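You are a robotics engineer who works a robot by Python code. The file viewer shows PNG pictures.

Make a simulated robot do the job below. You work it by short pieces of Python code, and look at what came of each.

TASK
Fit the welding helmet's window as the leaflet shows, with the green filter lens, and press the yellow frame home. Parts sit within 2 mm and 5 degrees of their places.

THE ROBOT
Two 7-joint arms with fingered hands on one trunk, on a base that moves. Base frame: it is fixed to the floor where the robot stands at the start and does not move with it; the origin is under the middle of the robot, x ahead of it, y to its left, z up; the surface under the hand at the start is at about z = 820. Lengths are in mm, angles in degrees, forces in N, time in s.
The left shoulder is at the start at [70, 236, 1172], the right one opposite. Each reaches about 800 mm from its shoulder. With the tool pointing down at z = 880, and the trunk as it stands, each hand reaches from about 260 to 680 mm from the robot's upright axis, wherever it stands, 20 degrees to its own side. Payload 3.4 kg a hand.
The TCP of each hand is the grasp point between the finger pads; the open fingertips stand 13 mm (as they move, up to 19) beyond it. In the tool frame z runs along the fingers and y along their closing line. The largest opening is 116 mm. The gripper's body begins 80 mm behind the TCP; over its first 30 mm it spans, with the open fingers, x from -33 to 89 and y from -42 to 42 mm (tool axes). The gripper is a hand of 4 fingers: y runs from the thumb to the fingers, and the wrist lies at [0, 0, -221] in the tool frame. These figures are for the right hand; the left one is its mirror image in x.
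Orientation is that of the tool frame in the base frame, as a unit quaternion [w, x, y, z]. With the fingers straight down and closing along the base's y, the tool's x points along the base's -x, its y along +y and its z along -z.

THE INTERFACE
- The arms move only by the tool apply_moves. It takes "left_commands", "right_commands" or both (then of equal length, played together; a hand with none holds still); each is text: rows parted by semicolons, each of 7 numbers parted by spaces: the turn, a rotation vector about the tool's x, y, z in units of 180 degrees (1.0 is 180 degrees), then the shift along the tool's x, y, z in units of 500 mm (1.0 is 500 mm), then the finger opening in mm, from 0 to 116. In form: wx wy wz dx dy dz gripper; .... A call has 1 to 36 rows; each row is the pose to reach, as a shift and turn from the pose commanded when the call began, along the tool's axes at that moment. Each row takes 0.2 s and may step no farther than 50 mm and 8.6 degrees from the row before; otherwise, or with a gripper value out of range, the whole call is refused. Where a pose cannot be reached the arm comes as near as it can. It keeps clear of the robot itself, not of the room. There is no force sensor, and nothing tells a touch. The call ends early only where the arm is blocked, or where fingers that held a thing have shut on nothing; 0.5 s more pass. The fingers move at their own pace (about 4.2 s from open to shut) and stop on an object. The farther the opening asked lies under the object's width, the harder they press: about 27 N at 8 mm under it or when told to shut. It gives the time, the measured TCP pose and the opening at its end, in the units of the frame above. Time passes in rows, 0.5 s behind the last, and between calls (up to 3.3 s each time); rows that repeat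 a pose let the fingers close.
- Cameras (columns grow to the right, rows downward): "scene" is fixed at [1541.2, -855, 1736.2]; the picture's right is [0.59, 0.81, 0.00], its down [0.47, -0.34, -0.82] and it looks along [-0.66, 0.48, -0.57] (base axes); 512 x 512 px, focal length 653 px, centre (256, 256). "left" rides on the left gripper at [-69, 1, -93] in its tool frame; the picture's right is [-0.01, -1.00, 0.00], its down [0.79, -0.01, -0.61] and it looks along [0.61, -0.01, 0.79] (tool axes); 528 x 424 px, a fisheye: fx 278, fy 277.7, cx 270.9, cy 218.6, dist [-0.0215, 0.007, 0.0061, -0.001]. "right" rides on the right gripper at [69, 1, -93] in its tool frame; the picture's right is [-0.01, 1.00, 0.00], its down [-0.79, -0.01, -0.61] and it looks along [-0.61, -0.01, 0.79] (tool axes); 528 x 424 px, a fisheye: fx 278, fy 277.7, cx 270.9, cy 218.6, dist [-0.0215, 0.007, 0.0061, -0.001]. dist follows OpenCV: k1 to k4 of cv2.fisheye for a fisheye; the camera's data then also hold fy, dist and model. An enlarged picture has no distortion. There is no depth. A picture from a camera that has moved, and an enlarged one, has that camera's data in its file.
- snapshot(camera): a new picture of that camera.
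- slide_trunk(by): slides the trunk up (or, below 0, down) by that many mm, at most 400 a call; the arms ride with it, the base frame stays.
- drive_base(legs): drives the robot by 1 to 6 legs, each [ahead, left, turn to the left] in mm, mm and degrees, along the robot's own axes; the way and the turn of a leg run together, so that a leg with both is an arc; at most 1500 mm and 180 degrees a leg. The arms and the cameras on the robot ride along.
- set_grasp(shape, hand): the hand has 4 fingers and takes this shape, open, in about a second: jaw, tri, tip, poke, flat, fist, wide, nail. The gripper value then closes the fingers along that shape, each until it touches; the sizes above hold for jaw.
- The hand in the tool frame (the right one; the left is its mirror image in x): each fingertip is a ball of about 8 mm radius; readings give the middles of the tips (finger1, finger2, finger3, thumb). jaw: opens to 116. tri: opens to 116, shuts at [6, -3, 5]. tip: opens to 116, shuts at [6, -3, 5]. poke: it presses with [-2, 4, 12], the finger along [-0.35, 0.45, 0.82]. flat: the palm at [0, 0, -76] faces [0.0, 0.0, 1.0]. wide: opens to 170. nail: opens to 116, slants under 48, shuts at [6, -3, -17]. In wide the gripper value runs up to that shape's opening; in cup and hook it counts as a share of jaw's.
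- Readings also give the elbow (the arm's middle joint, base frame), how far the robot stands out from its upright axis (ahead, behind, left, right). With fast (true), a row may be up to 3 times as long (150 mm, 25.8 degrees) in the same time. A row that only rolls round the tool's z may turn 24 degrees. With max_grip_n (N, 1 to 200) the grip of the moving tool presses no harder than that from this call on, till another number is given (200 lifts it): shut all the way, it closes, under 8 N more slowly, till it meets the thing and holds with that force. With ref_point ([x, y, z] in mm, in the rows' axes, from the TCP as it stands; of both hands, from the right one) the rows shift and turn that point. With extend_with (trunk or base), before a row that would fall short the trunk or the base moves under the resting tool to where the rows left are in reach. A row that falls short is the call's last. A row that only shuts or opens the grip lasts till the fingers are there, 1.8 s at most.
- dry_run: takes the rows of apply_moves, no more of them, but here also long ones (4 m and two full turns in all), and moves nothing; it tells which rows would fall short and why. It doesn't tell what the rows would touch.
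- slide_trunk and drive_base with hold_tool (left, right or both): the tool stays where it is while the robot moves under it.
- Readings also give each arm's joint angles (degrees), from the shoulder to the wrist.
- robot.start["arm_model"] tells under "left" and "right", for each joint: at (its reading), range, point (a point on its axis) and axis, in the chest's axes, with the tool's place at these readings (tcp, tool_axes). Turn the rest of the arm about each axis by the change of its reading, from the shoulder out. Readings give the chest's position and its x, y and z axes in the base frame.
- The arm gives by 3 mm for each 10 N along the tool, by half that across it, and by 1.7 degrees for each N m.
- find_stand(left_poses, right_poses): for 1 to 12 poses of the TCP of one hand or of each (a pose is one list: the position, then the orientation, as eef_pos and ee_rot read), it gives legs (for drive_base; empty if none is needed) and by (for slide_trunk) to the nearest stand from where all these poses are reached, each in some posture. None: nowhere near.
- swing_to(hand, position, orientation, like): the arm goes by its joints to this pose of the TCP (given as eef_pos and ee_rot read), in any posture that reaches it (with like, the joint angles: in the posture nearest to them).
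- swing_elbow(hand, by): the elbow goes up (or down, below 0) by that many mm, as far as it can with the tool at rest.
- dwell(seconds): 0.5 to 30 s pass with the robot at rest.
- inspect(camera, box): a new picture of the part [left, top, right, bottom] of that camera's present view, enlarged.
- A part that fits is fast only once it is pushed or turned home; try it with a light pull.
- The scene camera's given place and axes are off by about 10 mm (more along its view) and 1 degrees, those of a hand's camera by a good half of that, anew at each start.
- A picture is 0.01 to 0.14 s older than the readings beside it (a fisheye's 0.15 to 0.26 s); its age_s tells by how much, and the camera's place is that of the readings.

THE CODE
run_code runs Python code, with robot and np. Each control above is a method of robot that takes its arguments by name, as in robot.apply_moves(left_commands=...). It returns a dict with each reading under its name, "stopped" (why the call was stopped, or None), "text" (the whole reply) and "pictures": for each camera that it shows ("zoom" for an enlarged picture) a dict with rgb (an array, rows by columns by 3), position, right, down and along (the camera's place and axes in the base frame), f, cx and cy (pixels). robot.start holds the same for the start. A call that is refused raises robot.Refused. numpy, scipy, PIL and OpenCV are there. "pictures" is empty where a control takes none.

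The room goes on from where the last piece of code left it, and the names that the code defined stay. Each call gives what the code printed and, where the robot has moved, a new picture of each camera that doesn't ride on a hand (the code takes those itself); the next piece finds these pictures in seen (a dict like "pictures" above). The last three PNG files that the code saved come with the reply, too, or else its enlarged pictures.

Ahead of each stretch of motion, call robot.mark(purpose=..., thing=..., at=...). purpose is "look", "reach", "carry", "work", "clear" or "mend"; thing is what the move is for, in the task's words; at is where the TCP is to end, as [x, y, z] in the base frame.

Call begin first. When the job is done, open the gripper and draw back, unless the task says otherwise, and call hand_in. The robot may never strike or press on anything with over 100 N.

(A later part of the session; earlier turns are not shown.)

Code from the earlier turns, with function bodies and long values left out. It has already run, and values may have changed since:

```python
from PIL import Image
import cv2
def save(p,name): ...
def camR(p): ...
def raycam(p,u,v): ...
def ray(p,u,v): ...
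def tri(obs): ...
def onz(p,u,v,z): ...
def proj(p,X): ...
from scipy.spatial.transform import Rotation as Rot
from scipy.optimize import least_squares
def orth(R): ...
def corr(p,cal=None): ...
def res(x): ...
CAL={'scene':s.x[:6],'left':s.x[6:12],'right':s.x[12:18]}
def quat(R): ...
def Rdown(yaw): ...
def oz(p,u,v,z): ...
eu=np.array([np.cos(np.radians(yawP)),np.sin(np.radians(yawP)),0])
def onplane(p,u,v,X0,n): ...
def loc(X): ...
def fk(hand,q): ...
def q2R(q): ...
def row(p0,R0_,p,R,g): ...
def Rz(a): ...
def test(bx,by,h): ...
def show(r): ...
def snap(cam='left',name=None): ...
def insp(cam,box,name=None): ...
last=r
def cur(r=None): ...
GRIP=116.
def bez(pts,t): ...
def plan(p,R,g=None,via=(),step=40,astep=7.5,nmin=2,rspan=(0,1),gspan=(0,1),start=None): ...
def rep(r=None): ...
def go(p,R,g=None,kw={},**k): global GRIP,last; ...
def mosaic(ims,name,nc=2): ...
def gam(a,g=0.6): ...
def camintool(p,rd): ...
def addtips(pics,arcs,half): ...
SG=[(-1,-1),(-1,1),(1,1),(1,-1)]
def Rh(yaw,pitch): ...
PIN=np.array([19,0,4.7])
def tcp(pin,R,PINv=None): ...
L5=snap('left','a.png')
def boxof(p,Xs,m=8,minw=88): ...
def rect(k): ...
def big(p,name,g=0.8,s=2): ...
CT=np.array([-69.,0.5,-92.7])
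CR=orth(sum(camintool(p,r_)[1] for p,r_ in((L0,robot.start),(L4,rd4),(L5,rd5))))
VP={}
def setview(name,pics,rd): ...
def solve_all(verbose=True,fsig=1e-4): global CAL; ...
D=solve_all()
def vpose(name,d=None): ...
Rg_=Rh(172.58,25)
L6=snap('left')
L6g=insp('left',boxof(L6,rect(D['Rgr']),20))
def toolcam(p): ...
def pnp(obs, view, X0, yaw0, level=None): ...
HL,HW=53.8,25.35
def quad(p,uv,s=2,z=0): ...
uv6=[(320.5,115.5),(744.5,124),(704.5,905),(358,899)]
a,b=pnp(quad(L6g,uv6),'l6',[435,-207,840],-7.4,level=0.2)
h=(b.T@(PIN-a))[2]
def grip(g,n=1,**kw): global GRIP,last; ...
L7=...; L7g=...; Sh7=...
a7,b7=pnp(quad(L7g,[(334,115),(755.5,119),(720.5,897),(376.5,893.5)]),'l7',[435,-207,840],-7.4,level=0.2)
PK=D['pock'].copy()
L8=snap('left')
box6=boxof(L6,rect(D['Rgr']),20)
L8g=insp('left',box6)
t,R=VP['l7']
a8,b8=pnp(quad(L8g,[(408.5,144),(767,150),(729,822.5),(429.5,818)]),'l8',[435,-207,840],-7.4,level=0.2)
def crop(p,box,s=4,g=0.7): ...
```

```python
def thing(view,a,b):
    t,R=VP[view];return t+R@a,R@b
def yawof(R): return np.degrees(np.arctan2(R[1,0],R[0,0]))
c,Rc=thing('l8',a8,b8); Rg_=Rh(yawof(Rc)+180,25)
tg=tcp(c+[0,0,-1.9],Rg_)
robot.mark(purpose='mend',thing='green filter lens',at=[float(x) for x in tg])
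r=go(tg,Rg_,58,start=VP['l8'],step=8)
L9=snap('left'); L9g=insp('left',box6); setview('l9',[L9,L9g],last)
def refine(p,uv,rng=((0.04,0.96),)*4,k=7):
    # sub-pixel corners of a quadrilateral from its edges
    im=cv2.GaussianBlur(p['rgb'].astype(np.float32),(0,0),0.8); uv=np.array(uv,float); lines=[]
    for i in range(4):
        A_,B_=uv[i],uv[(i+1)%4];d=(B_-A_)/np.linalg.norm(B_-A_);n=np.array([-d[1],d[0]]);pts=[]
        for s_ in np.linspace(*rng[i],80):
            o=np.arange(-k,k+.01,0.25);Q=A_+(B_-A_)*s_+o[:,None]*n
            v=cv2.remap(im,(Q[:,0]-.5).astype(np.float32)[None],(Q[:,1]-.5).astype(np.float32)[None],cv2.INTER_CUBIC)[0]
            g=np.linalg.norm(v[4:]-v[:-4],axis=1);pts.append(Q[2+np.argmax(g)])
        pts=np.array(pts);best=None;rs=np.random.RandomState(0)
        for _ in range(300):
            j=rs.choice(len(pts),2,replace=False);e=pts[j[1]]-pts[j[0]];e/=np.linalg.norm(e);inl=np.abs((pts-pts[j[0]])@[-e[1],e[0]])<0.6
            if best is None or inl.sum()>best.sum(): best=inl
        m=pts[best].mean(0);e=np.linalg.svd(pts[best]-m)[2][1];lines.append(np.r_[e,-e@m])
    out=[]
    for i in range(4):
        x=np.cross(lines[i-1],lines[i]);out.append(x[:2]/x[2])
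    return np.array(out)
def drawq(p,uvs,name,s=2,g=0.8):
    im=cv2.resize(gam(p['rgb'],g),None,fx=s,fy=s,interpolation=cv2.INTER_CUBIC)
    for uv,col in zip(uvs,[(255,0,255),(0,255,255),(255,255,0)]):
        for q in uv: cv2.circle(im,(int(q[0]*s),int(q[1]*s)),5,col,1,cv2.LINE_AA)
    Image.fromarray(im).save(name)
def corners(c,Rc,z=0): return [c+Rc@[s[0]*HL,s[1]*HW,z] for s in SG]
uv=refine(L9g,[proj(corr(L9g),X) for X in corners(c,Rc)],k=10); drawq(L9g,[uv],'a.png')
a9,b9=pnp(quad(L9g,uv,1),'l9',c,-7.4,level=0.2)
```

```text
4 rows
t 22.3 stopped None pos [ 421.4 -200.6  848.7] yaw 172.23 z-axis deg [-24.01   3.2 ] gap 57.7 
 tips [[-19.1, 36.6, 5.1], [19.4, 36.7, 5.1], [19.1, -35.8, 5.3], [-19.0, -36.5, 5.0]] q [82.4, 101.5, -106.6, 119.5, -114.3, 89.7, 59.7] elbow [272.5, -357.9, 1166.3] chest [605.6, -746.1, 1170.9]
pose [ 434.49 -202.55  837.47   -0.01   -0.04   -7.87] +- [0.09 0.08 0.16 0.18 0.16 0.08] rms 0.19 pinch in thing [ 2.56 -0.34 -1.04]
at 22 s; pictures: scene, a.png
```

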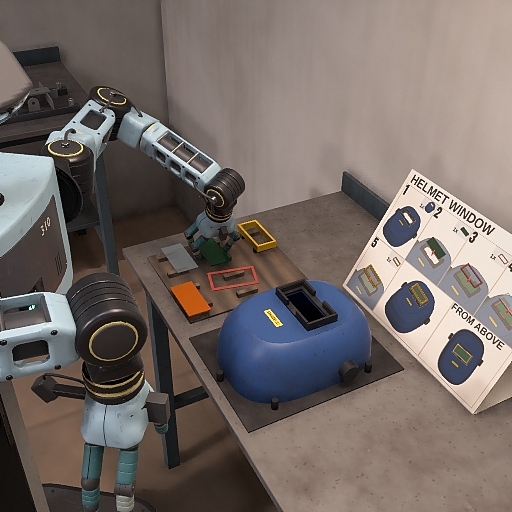

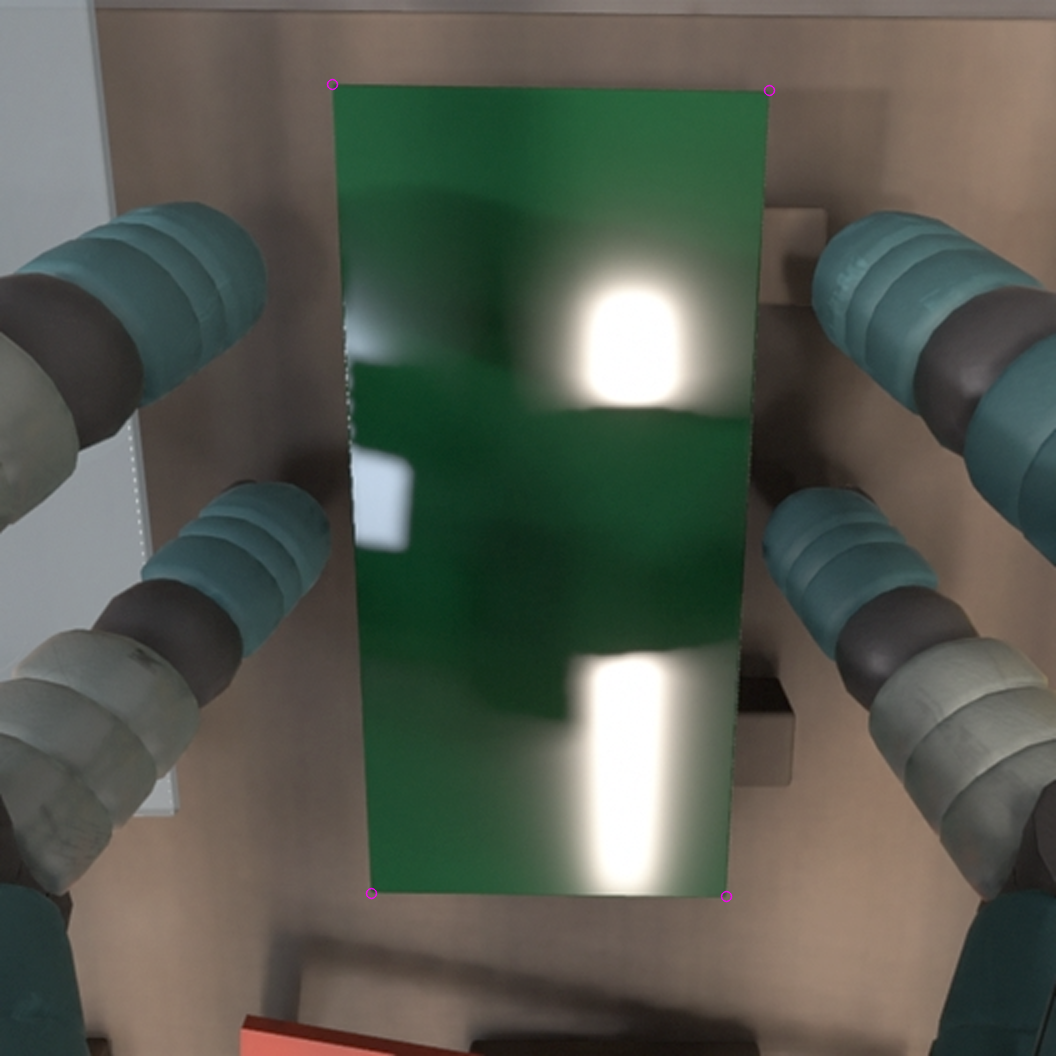

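```python
def shiftgrip(dw,g,**kw):
    global last,GRIP
    t,R=cur()
    last=robot.apply_moves(left_commands=row(t,R,t+dw,R,GRIP)+';'+row(t,R,t+dw,R,g),**kw);GRIP=g;rep()
    if last['stopped']: print(last['text'])
NV=9
def look(box,a,b,name='a.png',level=None,k=10,z=0):
    global NV
    NV+=1;v='l%d'%NV;p=insp('left',box);setview(v,[p],last)
    c,Rc=thing(v,a,b)
    uv=refine(p,[proj(corr(p),X) for X in corners(c,Rc)],k=k);uv=refine(p,uv,k=3)
    drawq(p,[uv],name)
    return (v,p)+pnp(quad(p,uv,1),v,c,yawof(Rc),level=level)
shiftgrip(-2.2*eu+[0,0,-0.6],44,max_grip_n=10)
v,p,a,b=look(box6,a9+b9@[1.5,0,0],b9)
_=insp('scene',[168,205,253,290],'b.png')
```

```text
t 23.7 stopped None pos [ 420.1 -200.   847.5] yaw 172.23 z-axis deg [-24.01   3.2 ] gap 43.0 
 tips [[-19.5, 29.2, 6.0], [18.8, 29.4, 5.8], [19.2, -29.7, 3.4], [-19.5, -29.8, 5.1]] q [82.3, 101.5, -106.7, 119.4, -114.4, 89.5, 59.5] elbow [274.2, -363.2, 1167.1] chest [605.7, -746.2, 1170.9]
pose [ 434.58 -203.36  841.61   10.7    -0.97   -7.47] +- [0.11 0.08 0.17 0.31 0.26 0.07] rms 15.20 pinch in thing [ 0.44 -0.27 -6.8 ]
at 24 s; pictures: scene, a.png, b.png
```

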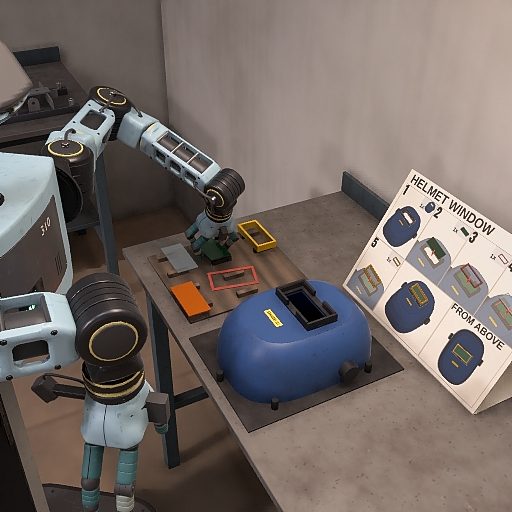

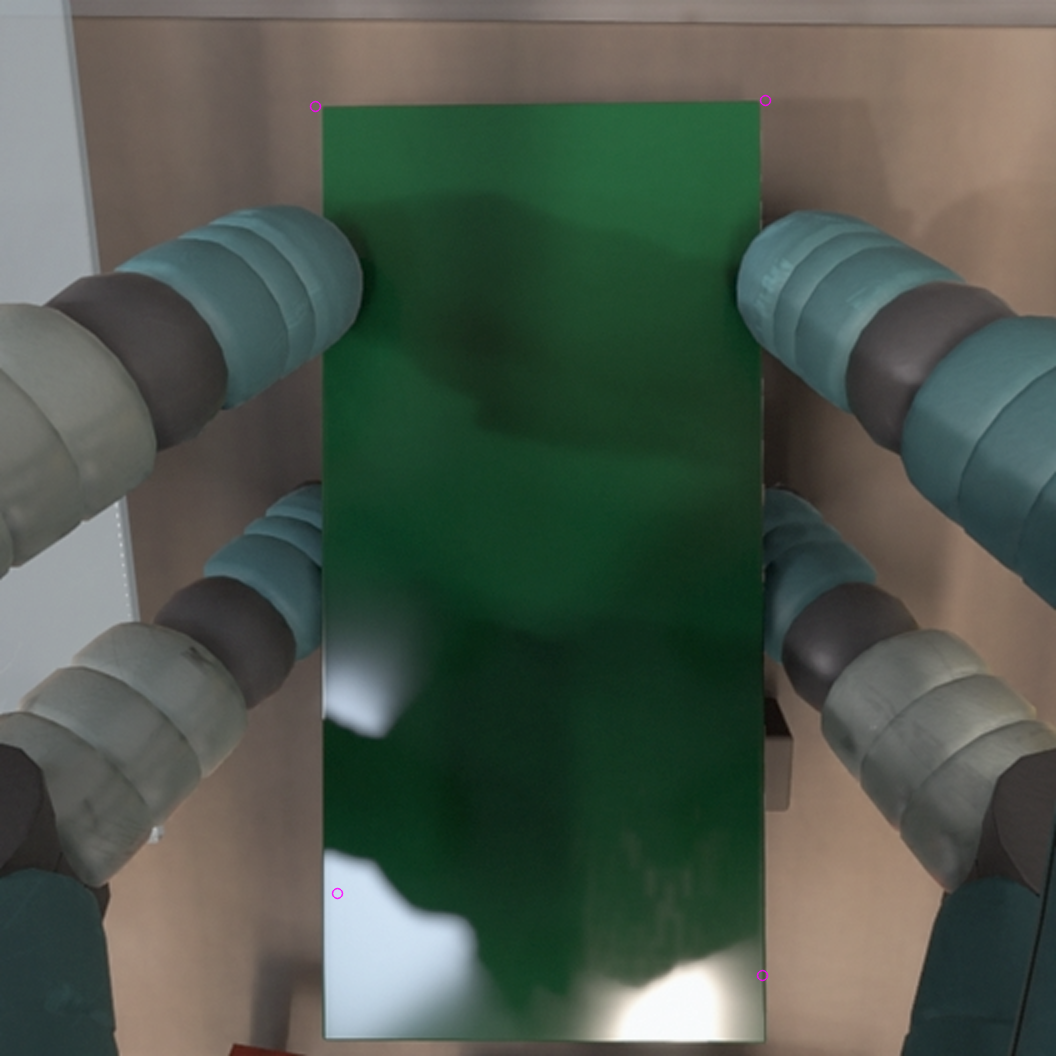

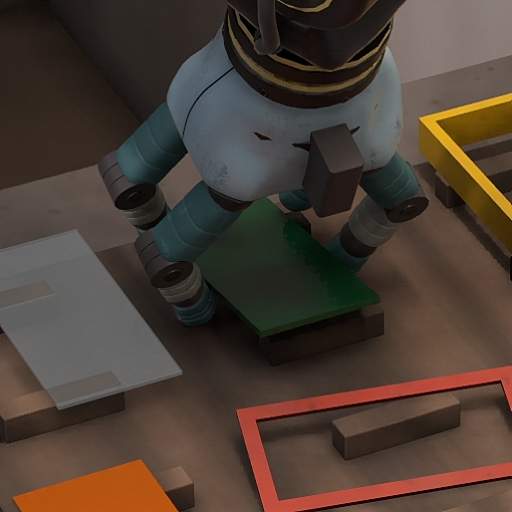

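```python
pA=p
pk=insp('left',[130,290,400,424]); pc=insp('left',[10,70,170,230]); py=insp('left',[410,90,528,230])
setview('l10',[pA,pk,pc,py],last)
mosaic([pk['rgb'],pc['rgb'],py['rgb']],'a.png')
print('gasket',[proj(corr(pk),D['Pg%d'%i]) for i in range(4)])
print('clear',[proj(corr(pc),X) for X in rect(D['Rc'])[:2]],proj(corr(pc),D['Pb0']))
print('yellow',[proj(corr(py),X) for X in rect(D['Ry'])[:2]])
a10,b10=pnp(quad(pA,[(322,107),(760.5,101),(766,1043),(323,1039)]),'l10',c,-7.4)
Sh10=insp('scene',[168,205,253,290]); Image.fromarray(crop(Sh10,(130,170,400,400))).save('b.png')
for q_ in ([87.1, 105.7, -103.7, 123.3, -112.4, 96.5, 57.1],[83.8, 102.7, -107.1, 120.8, -114.4, 90.8, 59.4],[83.8, 102.9, -107.0, 120.9, -114.4, 90.8, 59.2],[84.6, 104.7, -104.2, 122.6, -113.2, 93.9, 57.8],[82.4, 101.5, -106.6, 119.5, -114.3, 89.7, 59.7],[82.3, 101.5, -106.7, 119.4, -114.4, 89.5, 59.5]):
    t,R,_,_=fk('left',q_);Cx=np.array(last['chest axes']).T;print(Cx@(t+R@PIN)+last['chest position'])
for v_,p_ in (('l5',L5),('l6',L6),('l7',L7),('l8',L8),('l9',L9),('l10',pA)):
    o,Rr=p_['raw'];R2_=Rr@CR.T;print(v_,'cam-data pinch',o+R2_@(PIN-CT),'avg',VP[v_][0]+VP[v_][1]@PIN)
```

```text
gasket [array([110.18, 283.3 ]), array([434.75, 337.41]), array([384.73, 399.13]), array([109.77, 355.72])]
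clear [array([198.98, 218.13]), array([423.06, 220.13])] [122.81 232.17]
yellow [array([289.77, 190.09]), array([619.02, 191.42])]
pose [ 433.25 -202.13  848.64    1.34  -12.99   -6.83] +- [0.15 0.08 0.13 0.28 0.28 0.07] rms 0.13 pinch in thing [ -1.12  -0.4  -13.85]
[ 431.44 -206.77  874.4 ]
[ 432.94 -206.9   841.27]
[ 432.47 -206.97  841.83]
[ 431.46 -207.69  860.85]
[ 434.55 -203.11  836.24]
[ 433.9  -203.    835.27]
l5 cam-data pinch [ 433.76 -207.22  874.29] avg [ 434.07 -206.91  874.68]
l6 cam-data pinch [ 434.77 -207.4   842.14] avg [ 434.88 -206.81  841.82]
l7 cam-data pinch [ 434.33 -206.04  842.81] avg [ 433.93 -206.04  842.87]
l8 cam-data pinch [ 432.47 -208.    861.65] avg [ 432.69 -207.62  861.94]
l9 cam-data pinch [ 437.46 -203.79  836.45] avg [ 436.98 -203.23  836.43]
l10 cam-data pinch [ 435.32 -202.81  834.57] avg [ 435.26 -202.44  834.89]
at 24 s; pictures: a.png, b.png
```

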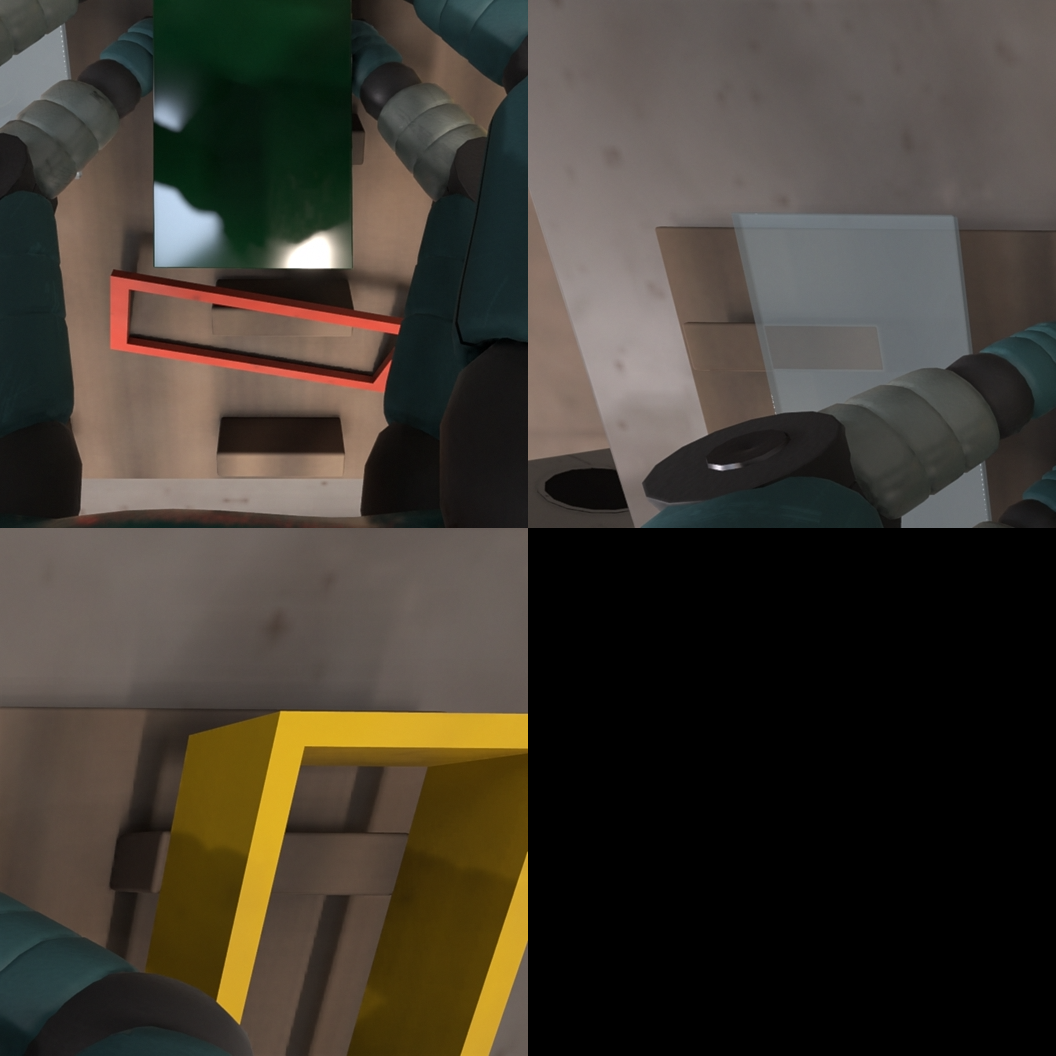

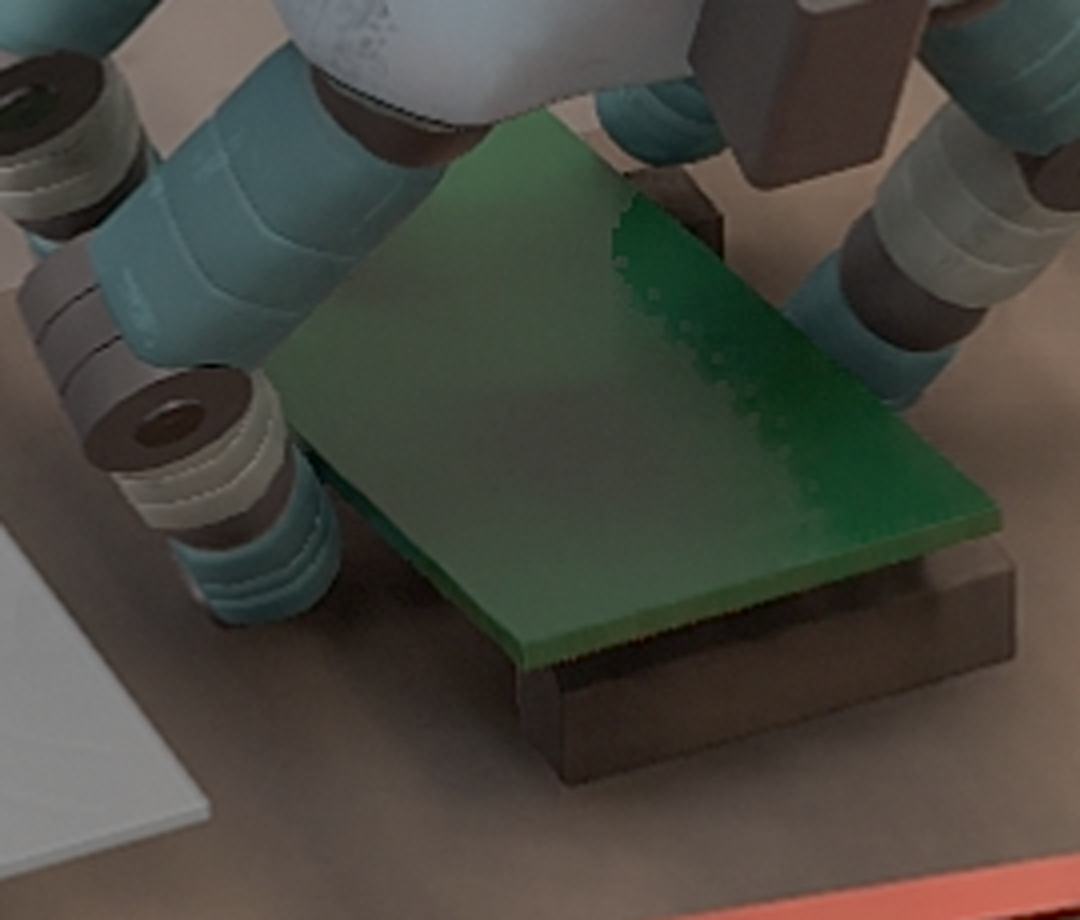

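```python
def fitview(view,obs,stips=(),sig=(5,2)):
    t,R=VP[view];c=CAL['left'];oc=CT+CR@c[:3];Rc=CR@Rot.from_rotvec(np.radians(c[3:])).as_matrix()
    pin=t+R@PIN
    def pose(x):
        R1_=Rot.from_rotvec(np.radians(x[3:])).as_matrix()@R;return pin+x[:3]-R1_@PIN,R1_
    def f(x):
        t1,R1_=pose(x);r=[x[:3]/sig[0],x[3:]/sig[1]]
        for p,u,v,X in obs:
            q=dict(p);q['position']=t1+R1_@oc;q['right'],q['down'],q['along']=(R1_@Rc).T
            r.append((proj(q,X)-[u,v])/0.8)
        for p,u,v,X in stips: r.append((proj(corr(p),t1+R1_@X)-[u,v])/1.2)
        return np.concatenate(r)
    s=least_squares(f,np.zeros(6));print(view,'pinch',pin+s.x[:3],'offset',s.x,'+-',np.sqrt(np.diag(np.linalg.inv(s.jac.T@s.jac))),'rms %.2f'%np.sqrt(np.mean(s.fun[6:]**2)))
    return pose(s.x)
RC=rect(D['Rc']);RY=rect(D['Ry'])
o10=[(pk,110,277,D['Pg0']),(pk,110,349,D['Pg3']),(pk,384,391,D['Pg2']),(pc,204,213,RC[0]),(pc,429,215,RC[1]),(pc,128,227,D['Pb0']),(py,281,183,RY[0])]
_=fitview('l10',o10)
_=fitview('l10',[],[(Sh10,197,307,np.array([19,29.5,4.7]))],sig=(2,0.2))
_=fitview('l7',[],[(Sh7,329.5,252.5,np.array([19,-32.2,4.7])),(Sh7,179.5,295.5,np.array([19,32.2,4.7]))],sig=(2,0.2))
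pB=insp('left',box6)
print(pA['age_s'],pB['age_s'],pB['position'],pA['raw'][0],pA['f'],pB['f'],L9g['f'],L8g['f'],L6g['f'])
print(cv2.phaseCorrelate(pA['rgb'].mean(2),pB['rgb'].mean(2)))
mosaic([L8g['rgb'],L9g['rgb'],pA['rgb'],pB['rgb']],'a.png')
```

```text
l10 pinch [ 436.7  -202.8   836.38] offset [ 1.44 -0.36  1.49  0.19  0.07  0.06] +- [0.08 0.12 0.07 0.07 0.06 0.04] rms 1.11
l10 pinch [ 435.56 -202.24  834.65] offset [ 0.3   0.2  -0.24  0.   -0.    0.  ] +- [1.46 0.91 1.22 0.2  0.2  0.2 ] rms 0.04
l7 pinch [ 434.43 -206.19  842.34] offset [ 0.5  -0.14 -0.53  0.05 -0.01  0.02] +- [1.42 0.88 1.17 0.19 0.2  0.2 ] rms 0.47
0.245 0.245 [ 396.9 -198.1  960. ] [ 396.9 -198.1  960. ] 429.5 429.5 429.5 429.5 433.2
((0.008353086133297438, 0.0018982314988988946), 0.9794999546416641)
at 24 s; pictures: a.png
```

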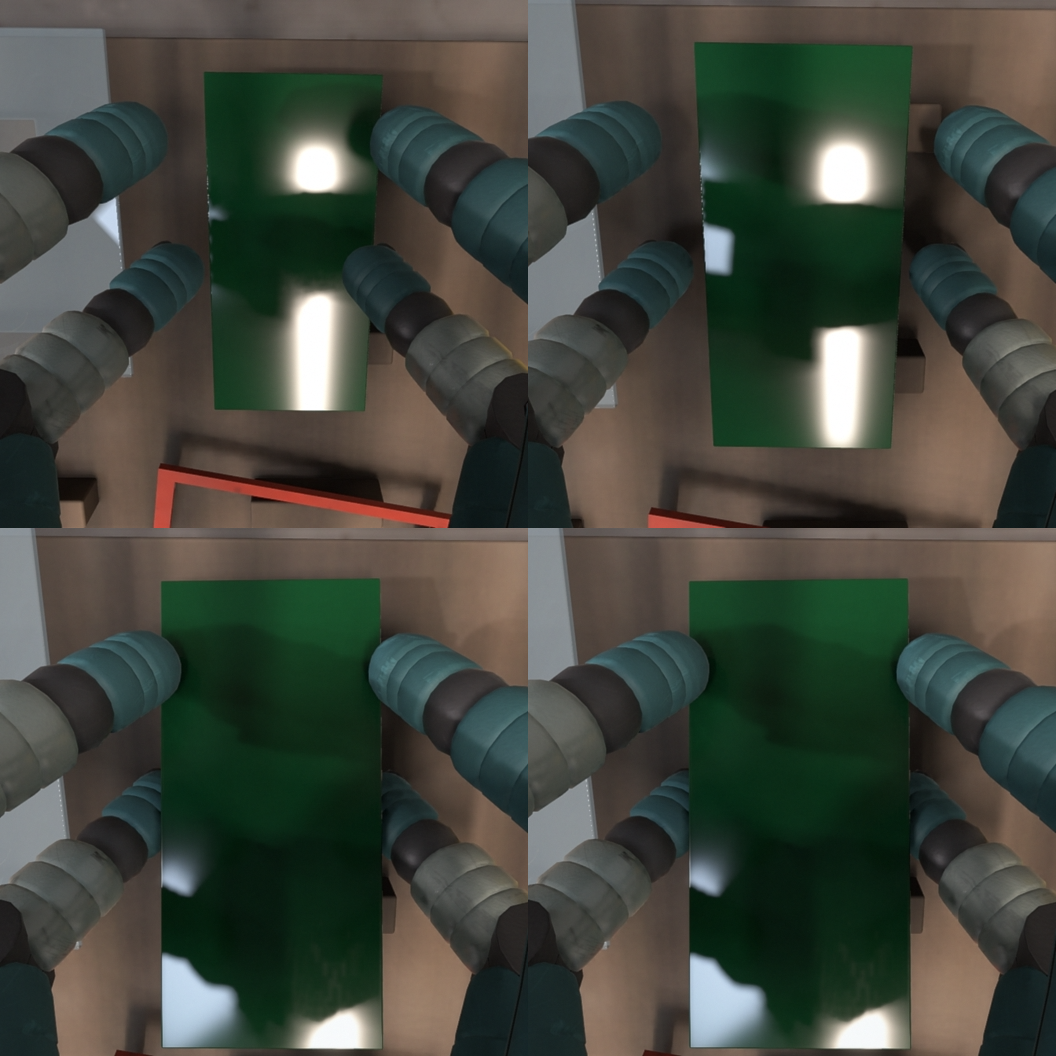

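```python
robot.mark(purpose='mend',thing='green filter lens',at=[float(x) for x in cur()[0]+[-1,0,3]])
t,R=cur(); dw=np.array([0,0,3.0])-1.0*eu
last=robot.apply_moves(left_commands=';'.join([row(t,R,t+dw*0.6,R,48),row(t,R,t+dw,R,52),row(t,R,t+dw,R,56)]));GRIP=56;rep()
v,p,a,b=look(box6,a9+b9@[2,0,0],b9,level=0.2,k=14)
print(VP[v][0]+VP[v][1]@PIN)
Sh11=insp('scene',[168,205,253,290]); Image.fromarray(crop(Sh11,(130,170,400,400))).save('b.png')
```

```text
t 24.9 stopped None pos [ 419.3 -200.8  851.5] yaw 172.26 z-axis deg [-24.     3.31] gap 55.4 
 tips [[-18.9, 35.1, 5.2], [18.7, 36.3, 4.1], [19.1, -35.8, 4.1], [-18.8, -36.5, 4.5]] q [84.9, 102.3, -108.2, 119.8, -114.5, 90.6, 58.8] elbow [269.4, -365.0, 1167.4] chest [605.3, -745.0, 1170.5]
pose [ 432.17 -202.58  840.26    0.02   -0.     -7.53] +- [0.09 0.08 0.16 0.18 0.16 0.08] rms 0.15 pinch in thing [ 2.05  0.03 -1.34]
[ 434.21 -202.82  838.92]
at 25 s; pictures: scene, a.png, b.png
```

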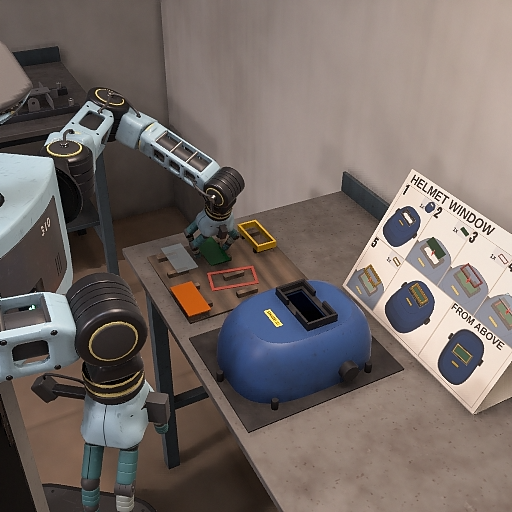

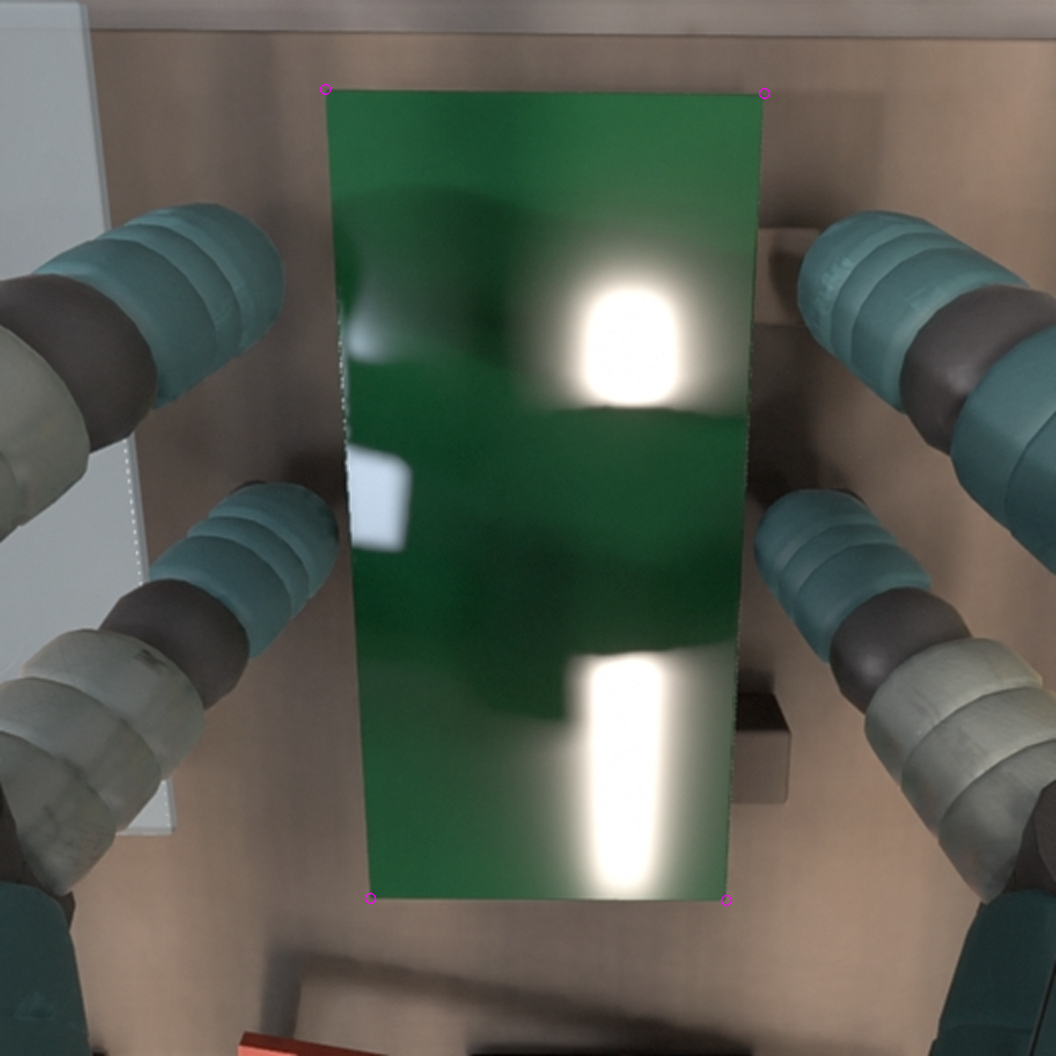

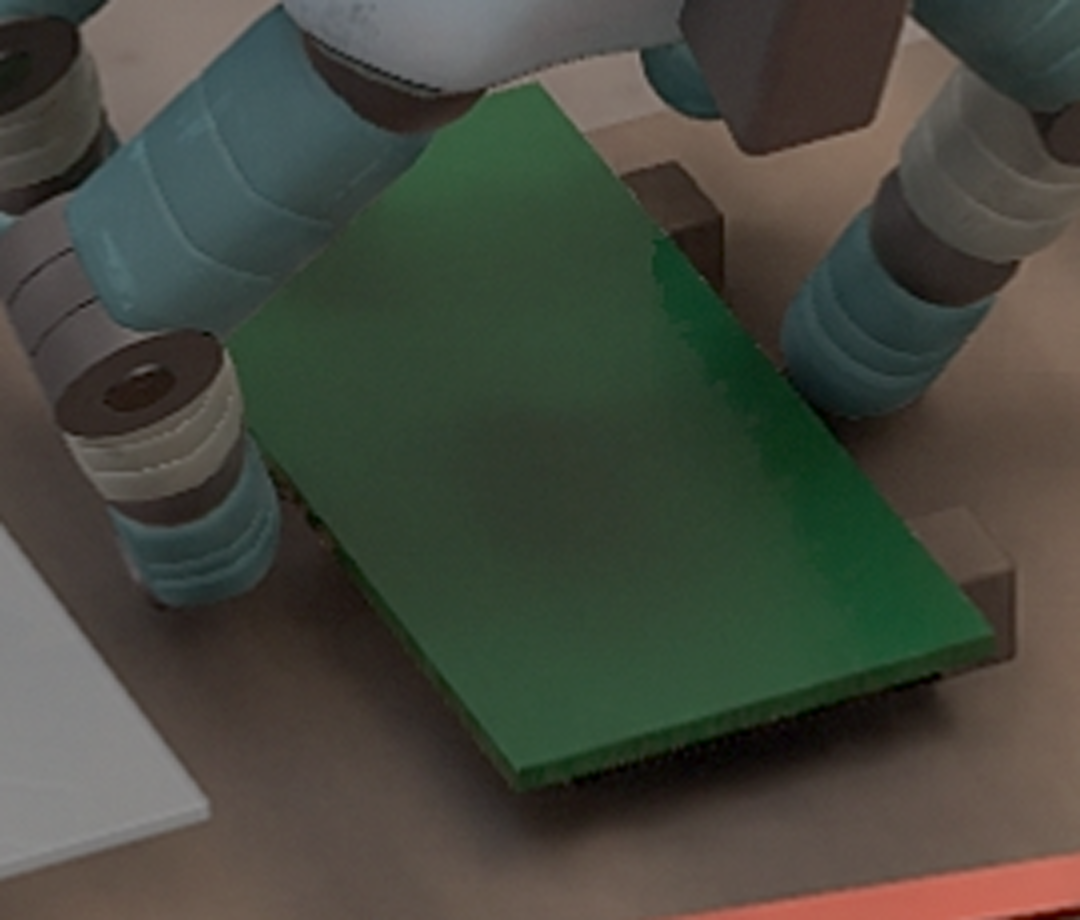

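```python
shiftgrip(-2.5*eu,45,max_grip_n=7)
v,p,a,b=look(box6,a+b@[2,0,0],b,k=10)
print(VP[v][0]+VP[v][1]@PIN)
Sh12=insp('scene',[168,205,253,290]); Image.fromarray(crop(Sh12,(130,170,400,400),s=2)).save('b.png')
```

```text
t 26.1 stopped None pos [ 416.  -200.1  851.7] yaw 172.26 z-axis deg [-24.     3.31] gap 44.7 
 tips [[-19.0, 28.2, 5.0], [18.8, 32.1, 4.7], [18.5, -33.5, 4.7], [-18.1, -29.8, 4.5]] q [84.8, 102.7, -108.2, 119.7, -114.7, 90.3, 58.4] elbow [270.9, -363.7, 1165.1] chest [605.4, -745.2, 1170.5]
pose [ 432.05 -202.05  841.1    -0.09   -0.09   -7.63] +- [0.12 0.09 0.19 0.36 0.28 0.08] rms 0.20 pinch in thing [-0.57  0.17 -1.72]
[ 431.51 -201.81  839.39]
at 26 s; pictures: scene, a.png, b.png
```

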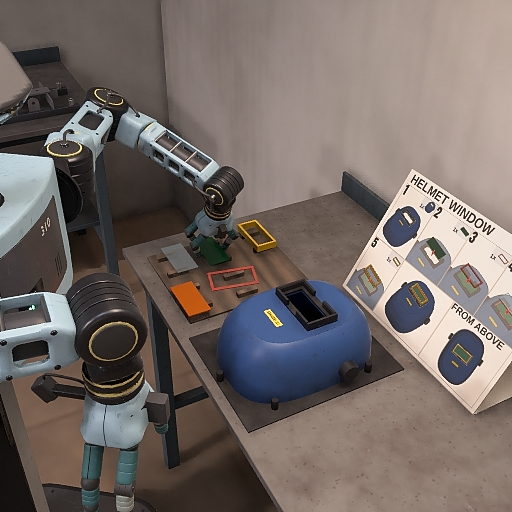

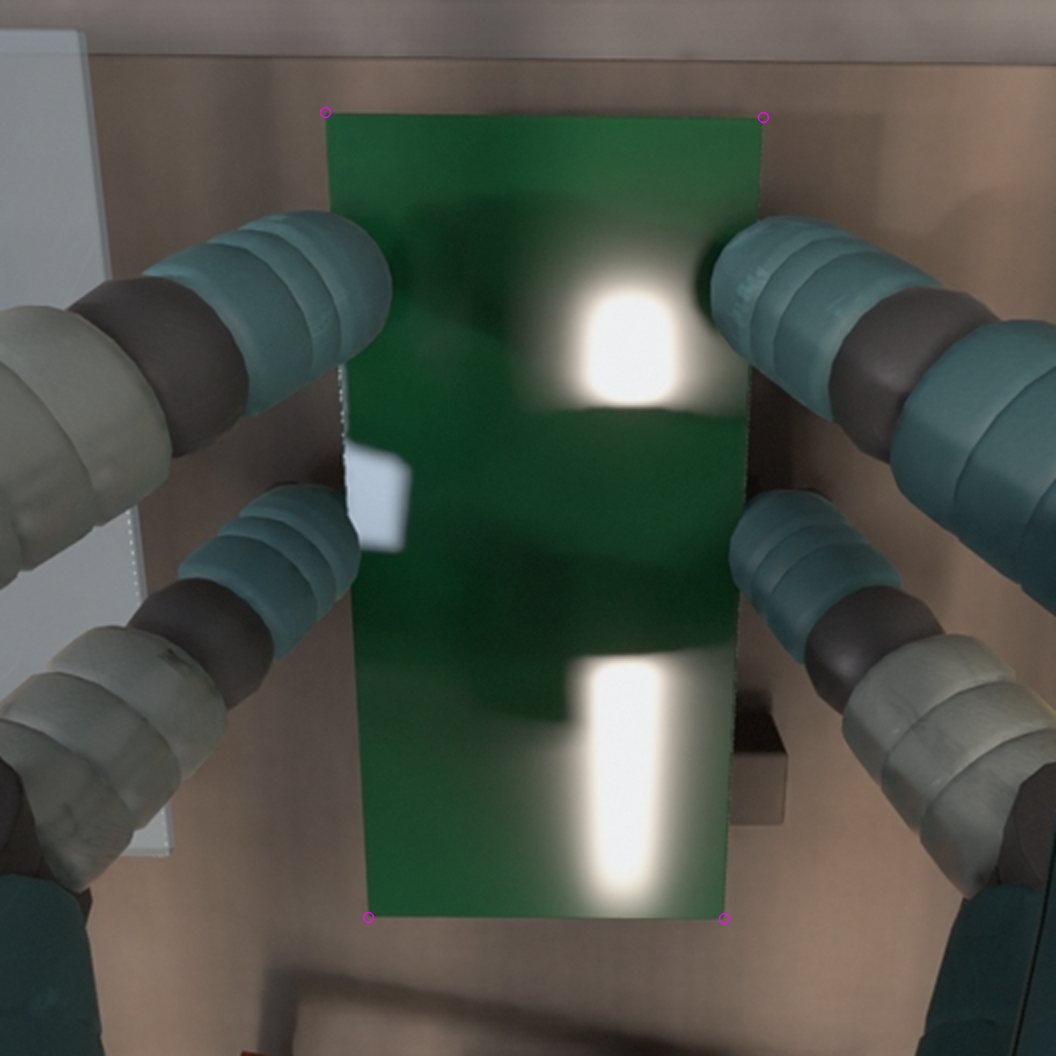

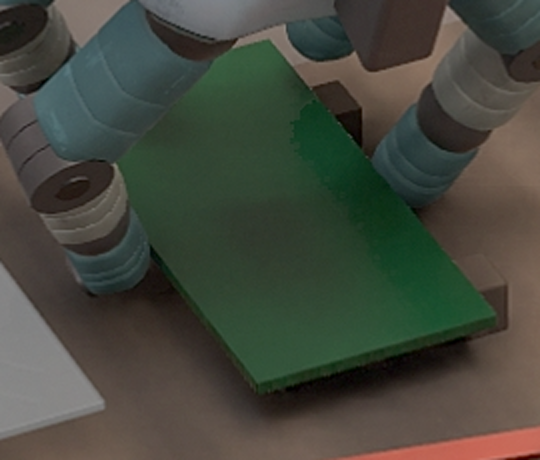

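```python
robot.mark(purpose='carry',thing='green filter lens',at=[float(x) for x in tcp([PK[0],PK[1],947],Rg_)])
t,R=VP[v]
r=go(t+[0,0,18],R,start=VP[v],step=7)
v,p,a,b=look(box6,a,b,k=10)
print(VP[v][0]+VP[v][1]@PIN)
```

```text
4 rows
t 27.6 stopped None pos [ 414.2 -199.   869. ] yaw 172.23 z-axis deg [-23.9    3.19] gap 44.8 
 tips [[-19.2, 29.3, 5.3], [18.8, 32.1, 4.7], [18.8, -31.0, 5.2], [-19.1, -30.9, 4.8]] q [85.5, 104.5, -105.4, 121.0, -113.6, 93.3, 56.8] elbow [263.5, -372.9, 1165.4] chest [605.3, -745.0, 1170.5]
pose [ 429.9  -201.89  858.08    0.23    1.14   -7.6 ] +- [0.11 0.09 0.19 0.37 0.27 0.08] rms 0.05 pinch in thing [-0.35  0.35 -1.15]
[ 429.58 -201.49  856.94]
at 28 s; pictures: scene, a.png
```

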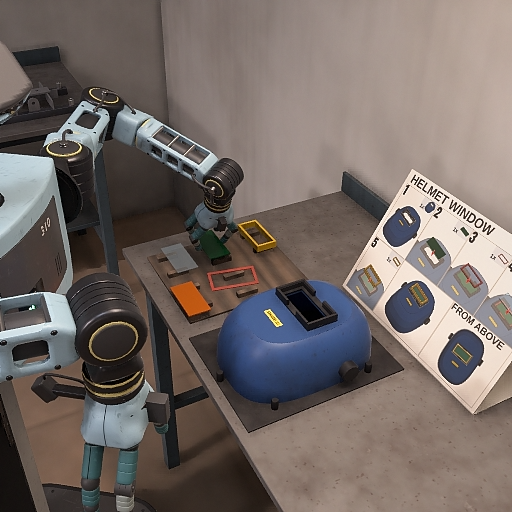

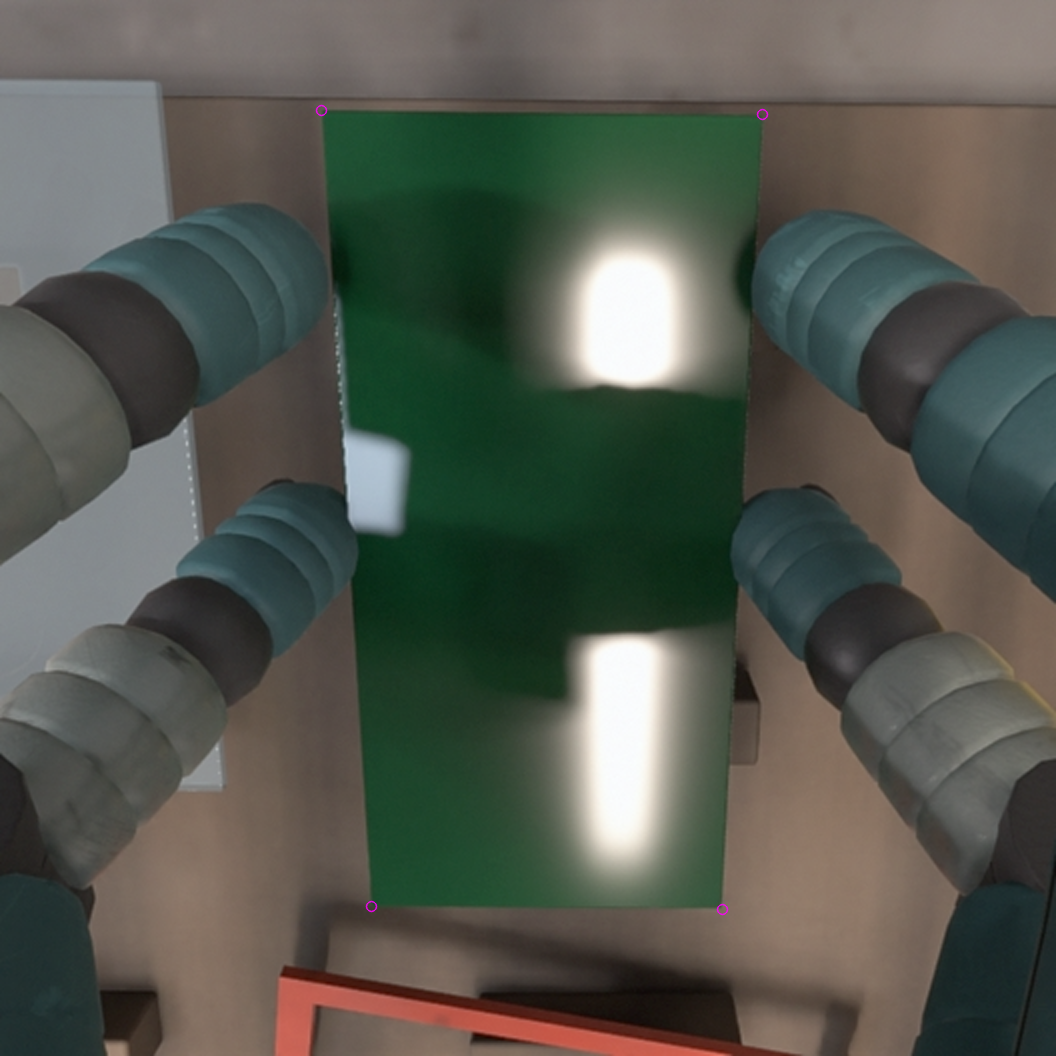

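```python
last=robot.dwell(seconds=1.0); rep()
v,p,a,b=look(box6,a,b,k=10)
```

```text
t 28.6 stopped None pos [ 414.3 -199.1  868.9] yaw 172.26 z-axis deg [-24.     3.31] gap 45.2 
 tips [[-19.2, 29.3, 5.3], [19.0, 30.6, 4.8], [18.8, -31.0, 5.2], [-19.1, -30.9, 4.8]] q [85.5, 104.4, -105.4, 121.0, -113.6, 93.3, 56.8] elbow [263.5, -372.9, 1165.4] chest [605.3, -745.0, 1170.5]
pose [ 430.04 -201.64  858.03    0.23    1.23   -7.61] +- [0.11 0.09 0.19 0.37 0.27 0.08] rms 0.08 pinch in thing [-0.38  0.03 -1.22]
at 29 s; pictures: scene, a.png
```

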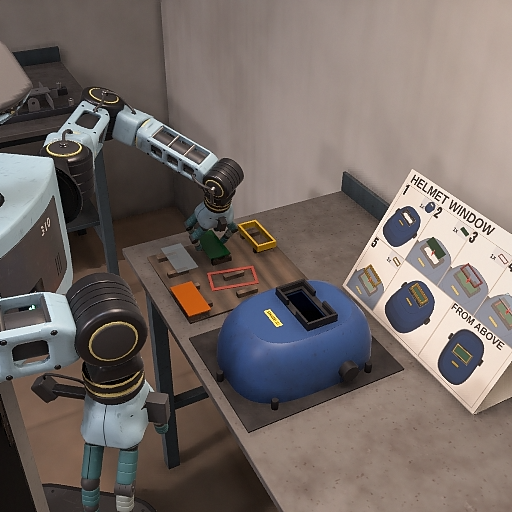

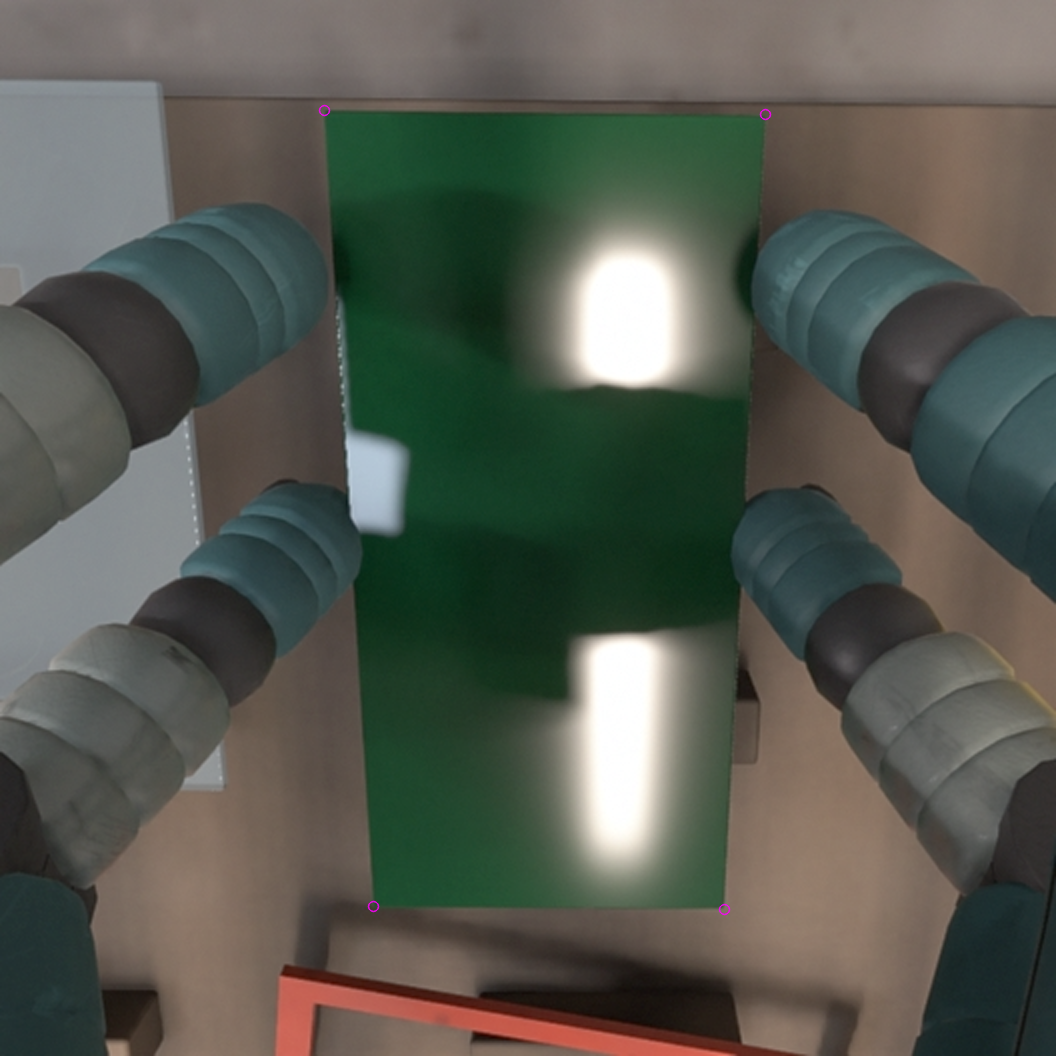

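```python
def plan(p,R,g=None,via=(),step=40,astep=7.5,nmin=2,rspan=(0,1),gspan=(0,1),start=None,soft=True):
    p0,R0_=start or cur(); g=GRIP if g is None else g
    pts=[p0]+list(via)+[p]; ts=np.linspace(0,1,400); C=np.array([bez(pts,t) for t in ts])
    s=np.r_[0,np.cumsum(np.linalg.norm(np.diff(C,axis=0),axis=1))]+np.arange(400)*1e-9
    rv=Rot.from_matrix(R0_.T@R).as_rotvec()
    for n in range(nmin,37):
        up=np.array(([.7,1.5,2.3]+[3.]*40)[:n]); dn=np.array((([.1,.7,1.5,2.3] if soft else [1,2])+[3.]*40)[:n])[::-1]
        w=np.minimum(up,dn); f=np.cumsum(w)/w.sum()
        out=[]
        for x in f:
            pp=np.array([np.interp(x*s[-1],s,C[:,k]) for k in range(3)])
            a=np.clip((x-rspan[0])/(rspan[1]-rspan[0]),0,1)
            out.append((pp,R0_@Rot.from_rotvec(rv*a).as_matrix(),g if x>gspan[0] else GRIP))
        prev=[(p0,R0_,0)]+out[:-1]
        if all(np.linalg.norm(a[0]-b[0])<=step and np.degrees(Rot.from_matrix(a[1].T@b[1]).magnitude())<=astep for a,b in zip(prev,out)):
            return ';'.join(row(p0,R0_,*o) for o in out),out
    raise ValueError('too long')
def place(a,b,c,Rc):
    R=Rc@b.T; return np.array(c,float)-R@a,R
tg,Rt=place(a,b,[PK[0],PK[1],PK[2]+3+10],Rz(PK[3]))
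t=VP[v][0]
r=go(tg,Rt,start=VP[v],via=[t+[20,0,135],tg+[-50,3,45]],step=32)
v,p,a,b=look(box6,a,b,k=10)
S13=insp('scene',[265,255,350,340]); big(S13,'b.png',g=0.7)
```

```text
18 rows
t 33.5 stopped None pos [ 794.5 -219.1  977.2] yaw 172.33 z-axis deg [-23.17   2.89] gap 44.6 
 tips [[-19.2, 29.3, 5.3], [19.0, 30.6, 4.8], [17.9, -30.6, 4.9], [-19.1, -30.9, 4.8]] q [104.4, 28.7, -111.5, 73.8, -78.3, 103.5, 78.4] elbow [583.0, -280.6, 1226.1] chest [607.0, -745.7, 1172.4]
pose [ 809.47 -222.94  968.43   -0.7     1.77   -7.64] +- [0.1  0.08 0.18 0.35 0.25 0.08] rms 2.67 pinch in thing [ 0.62  1.16 -3.86]
at 34 s; pictures: scene, a.png, b.png
```

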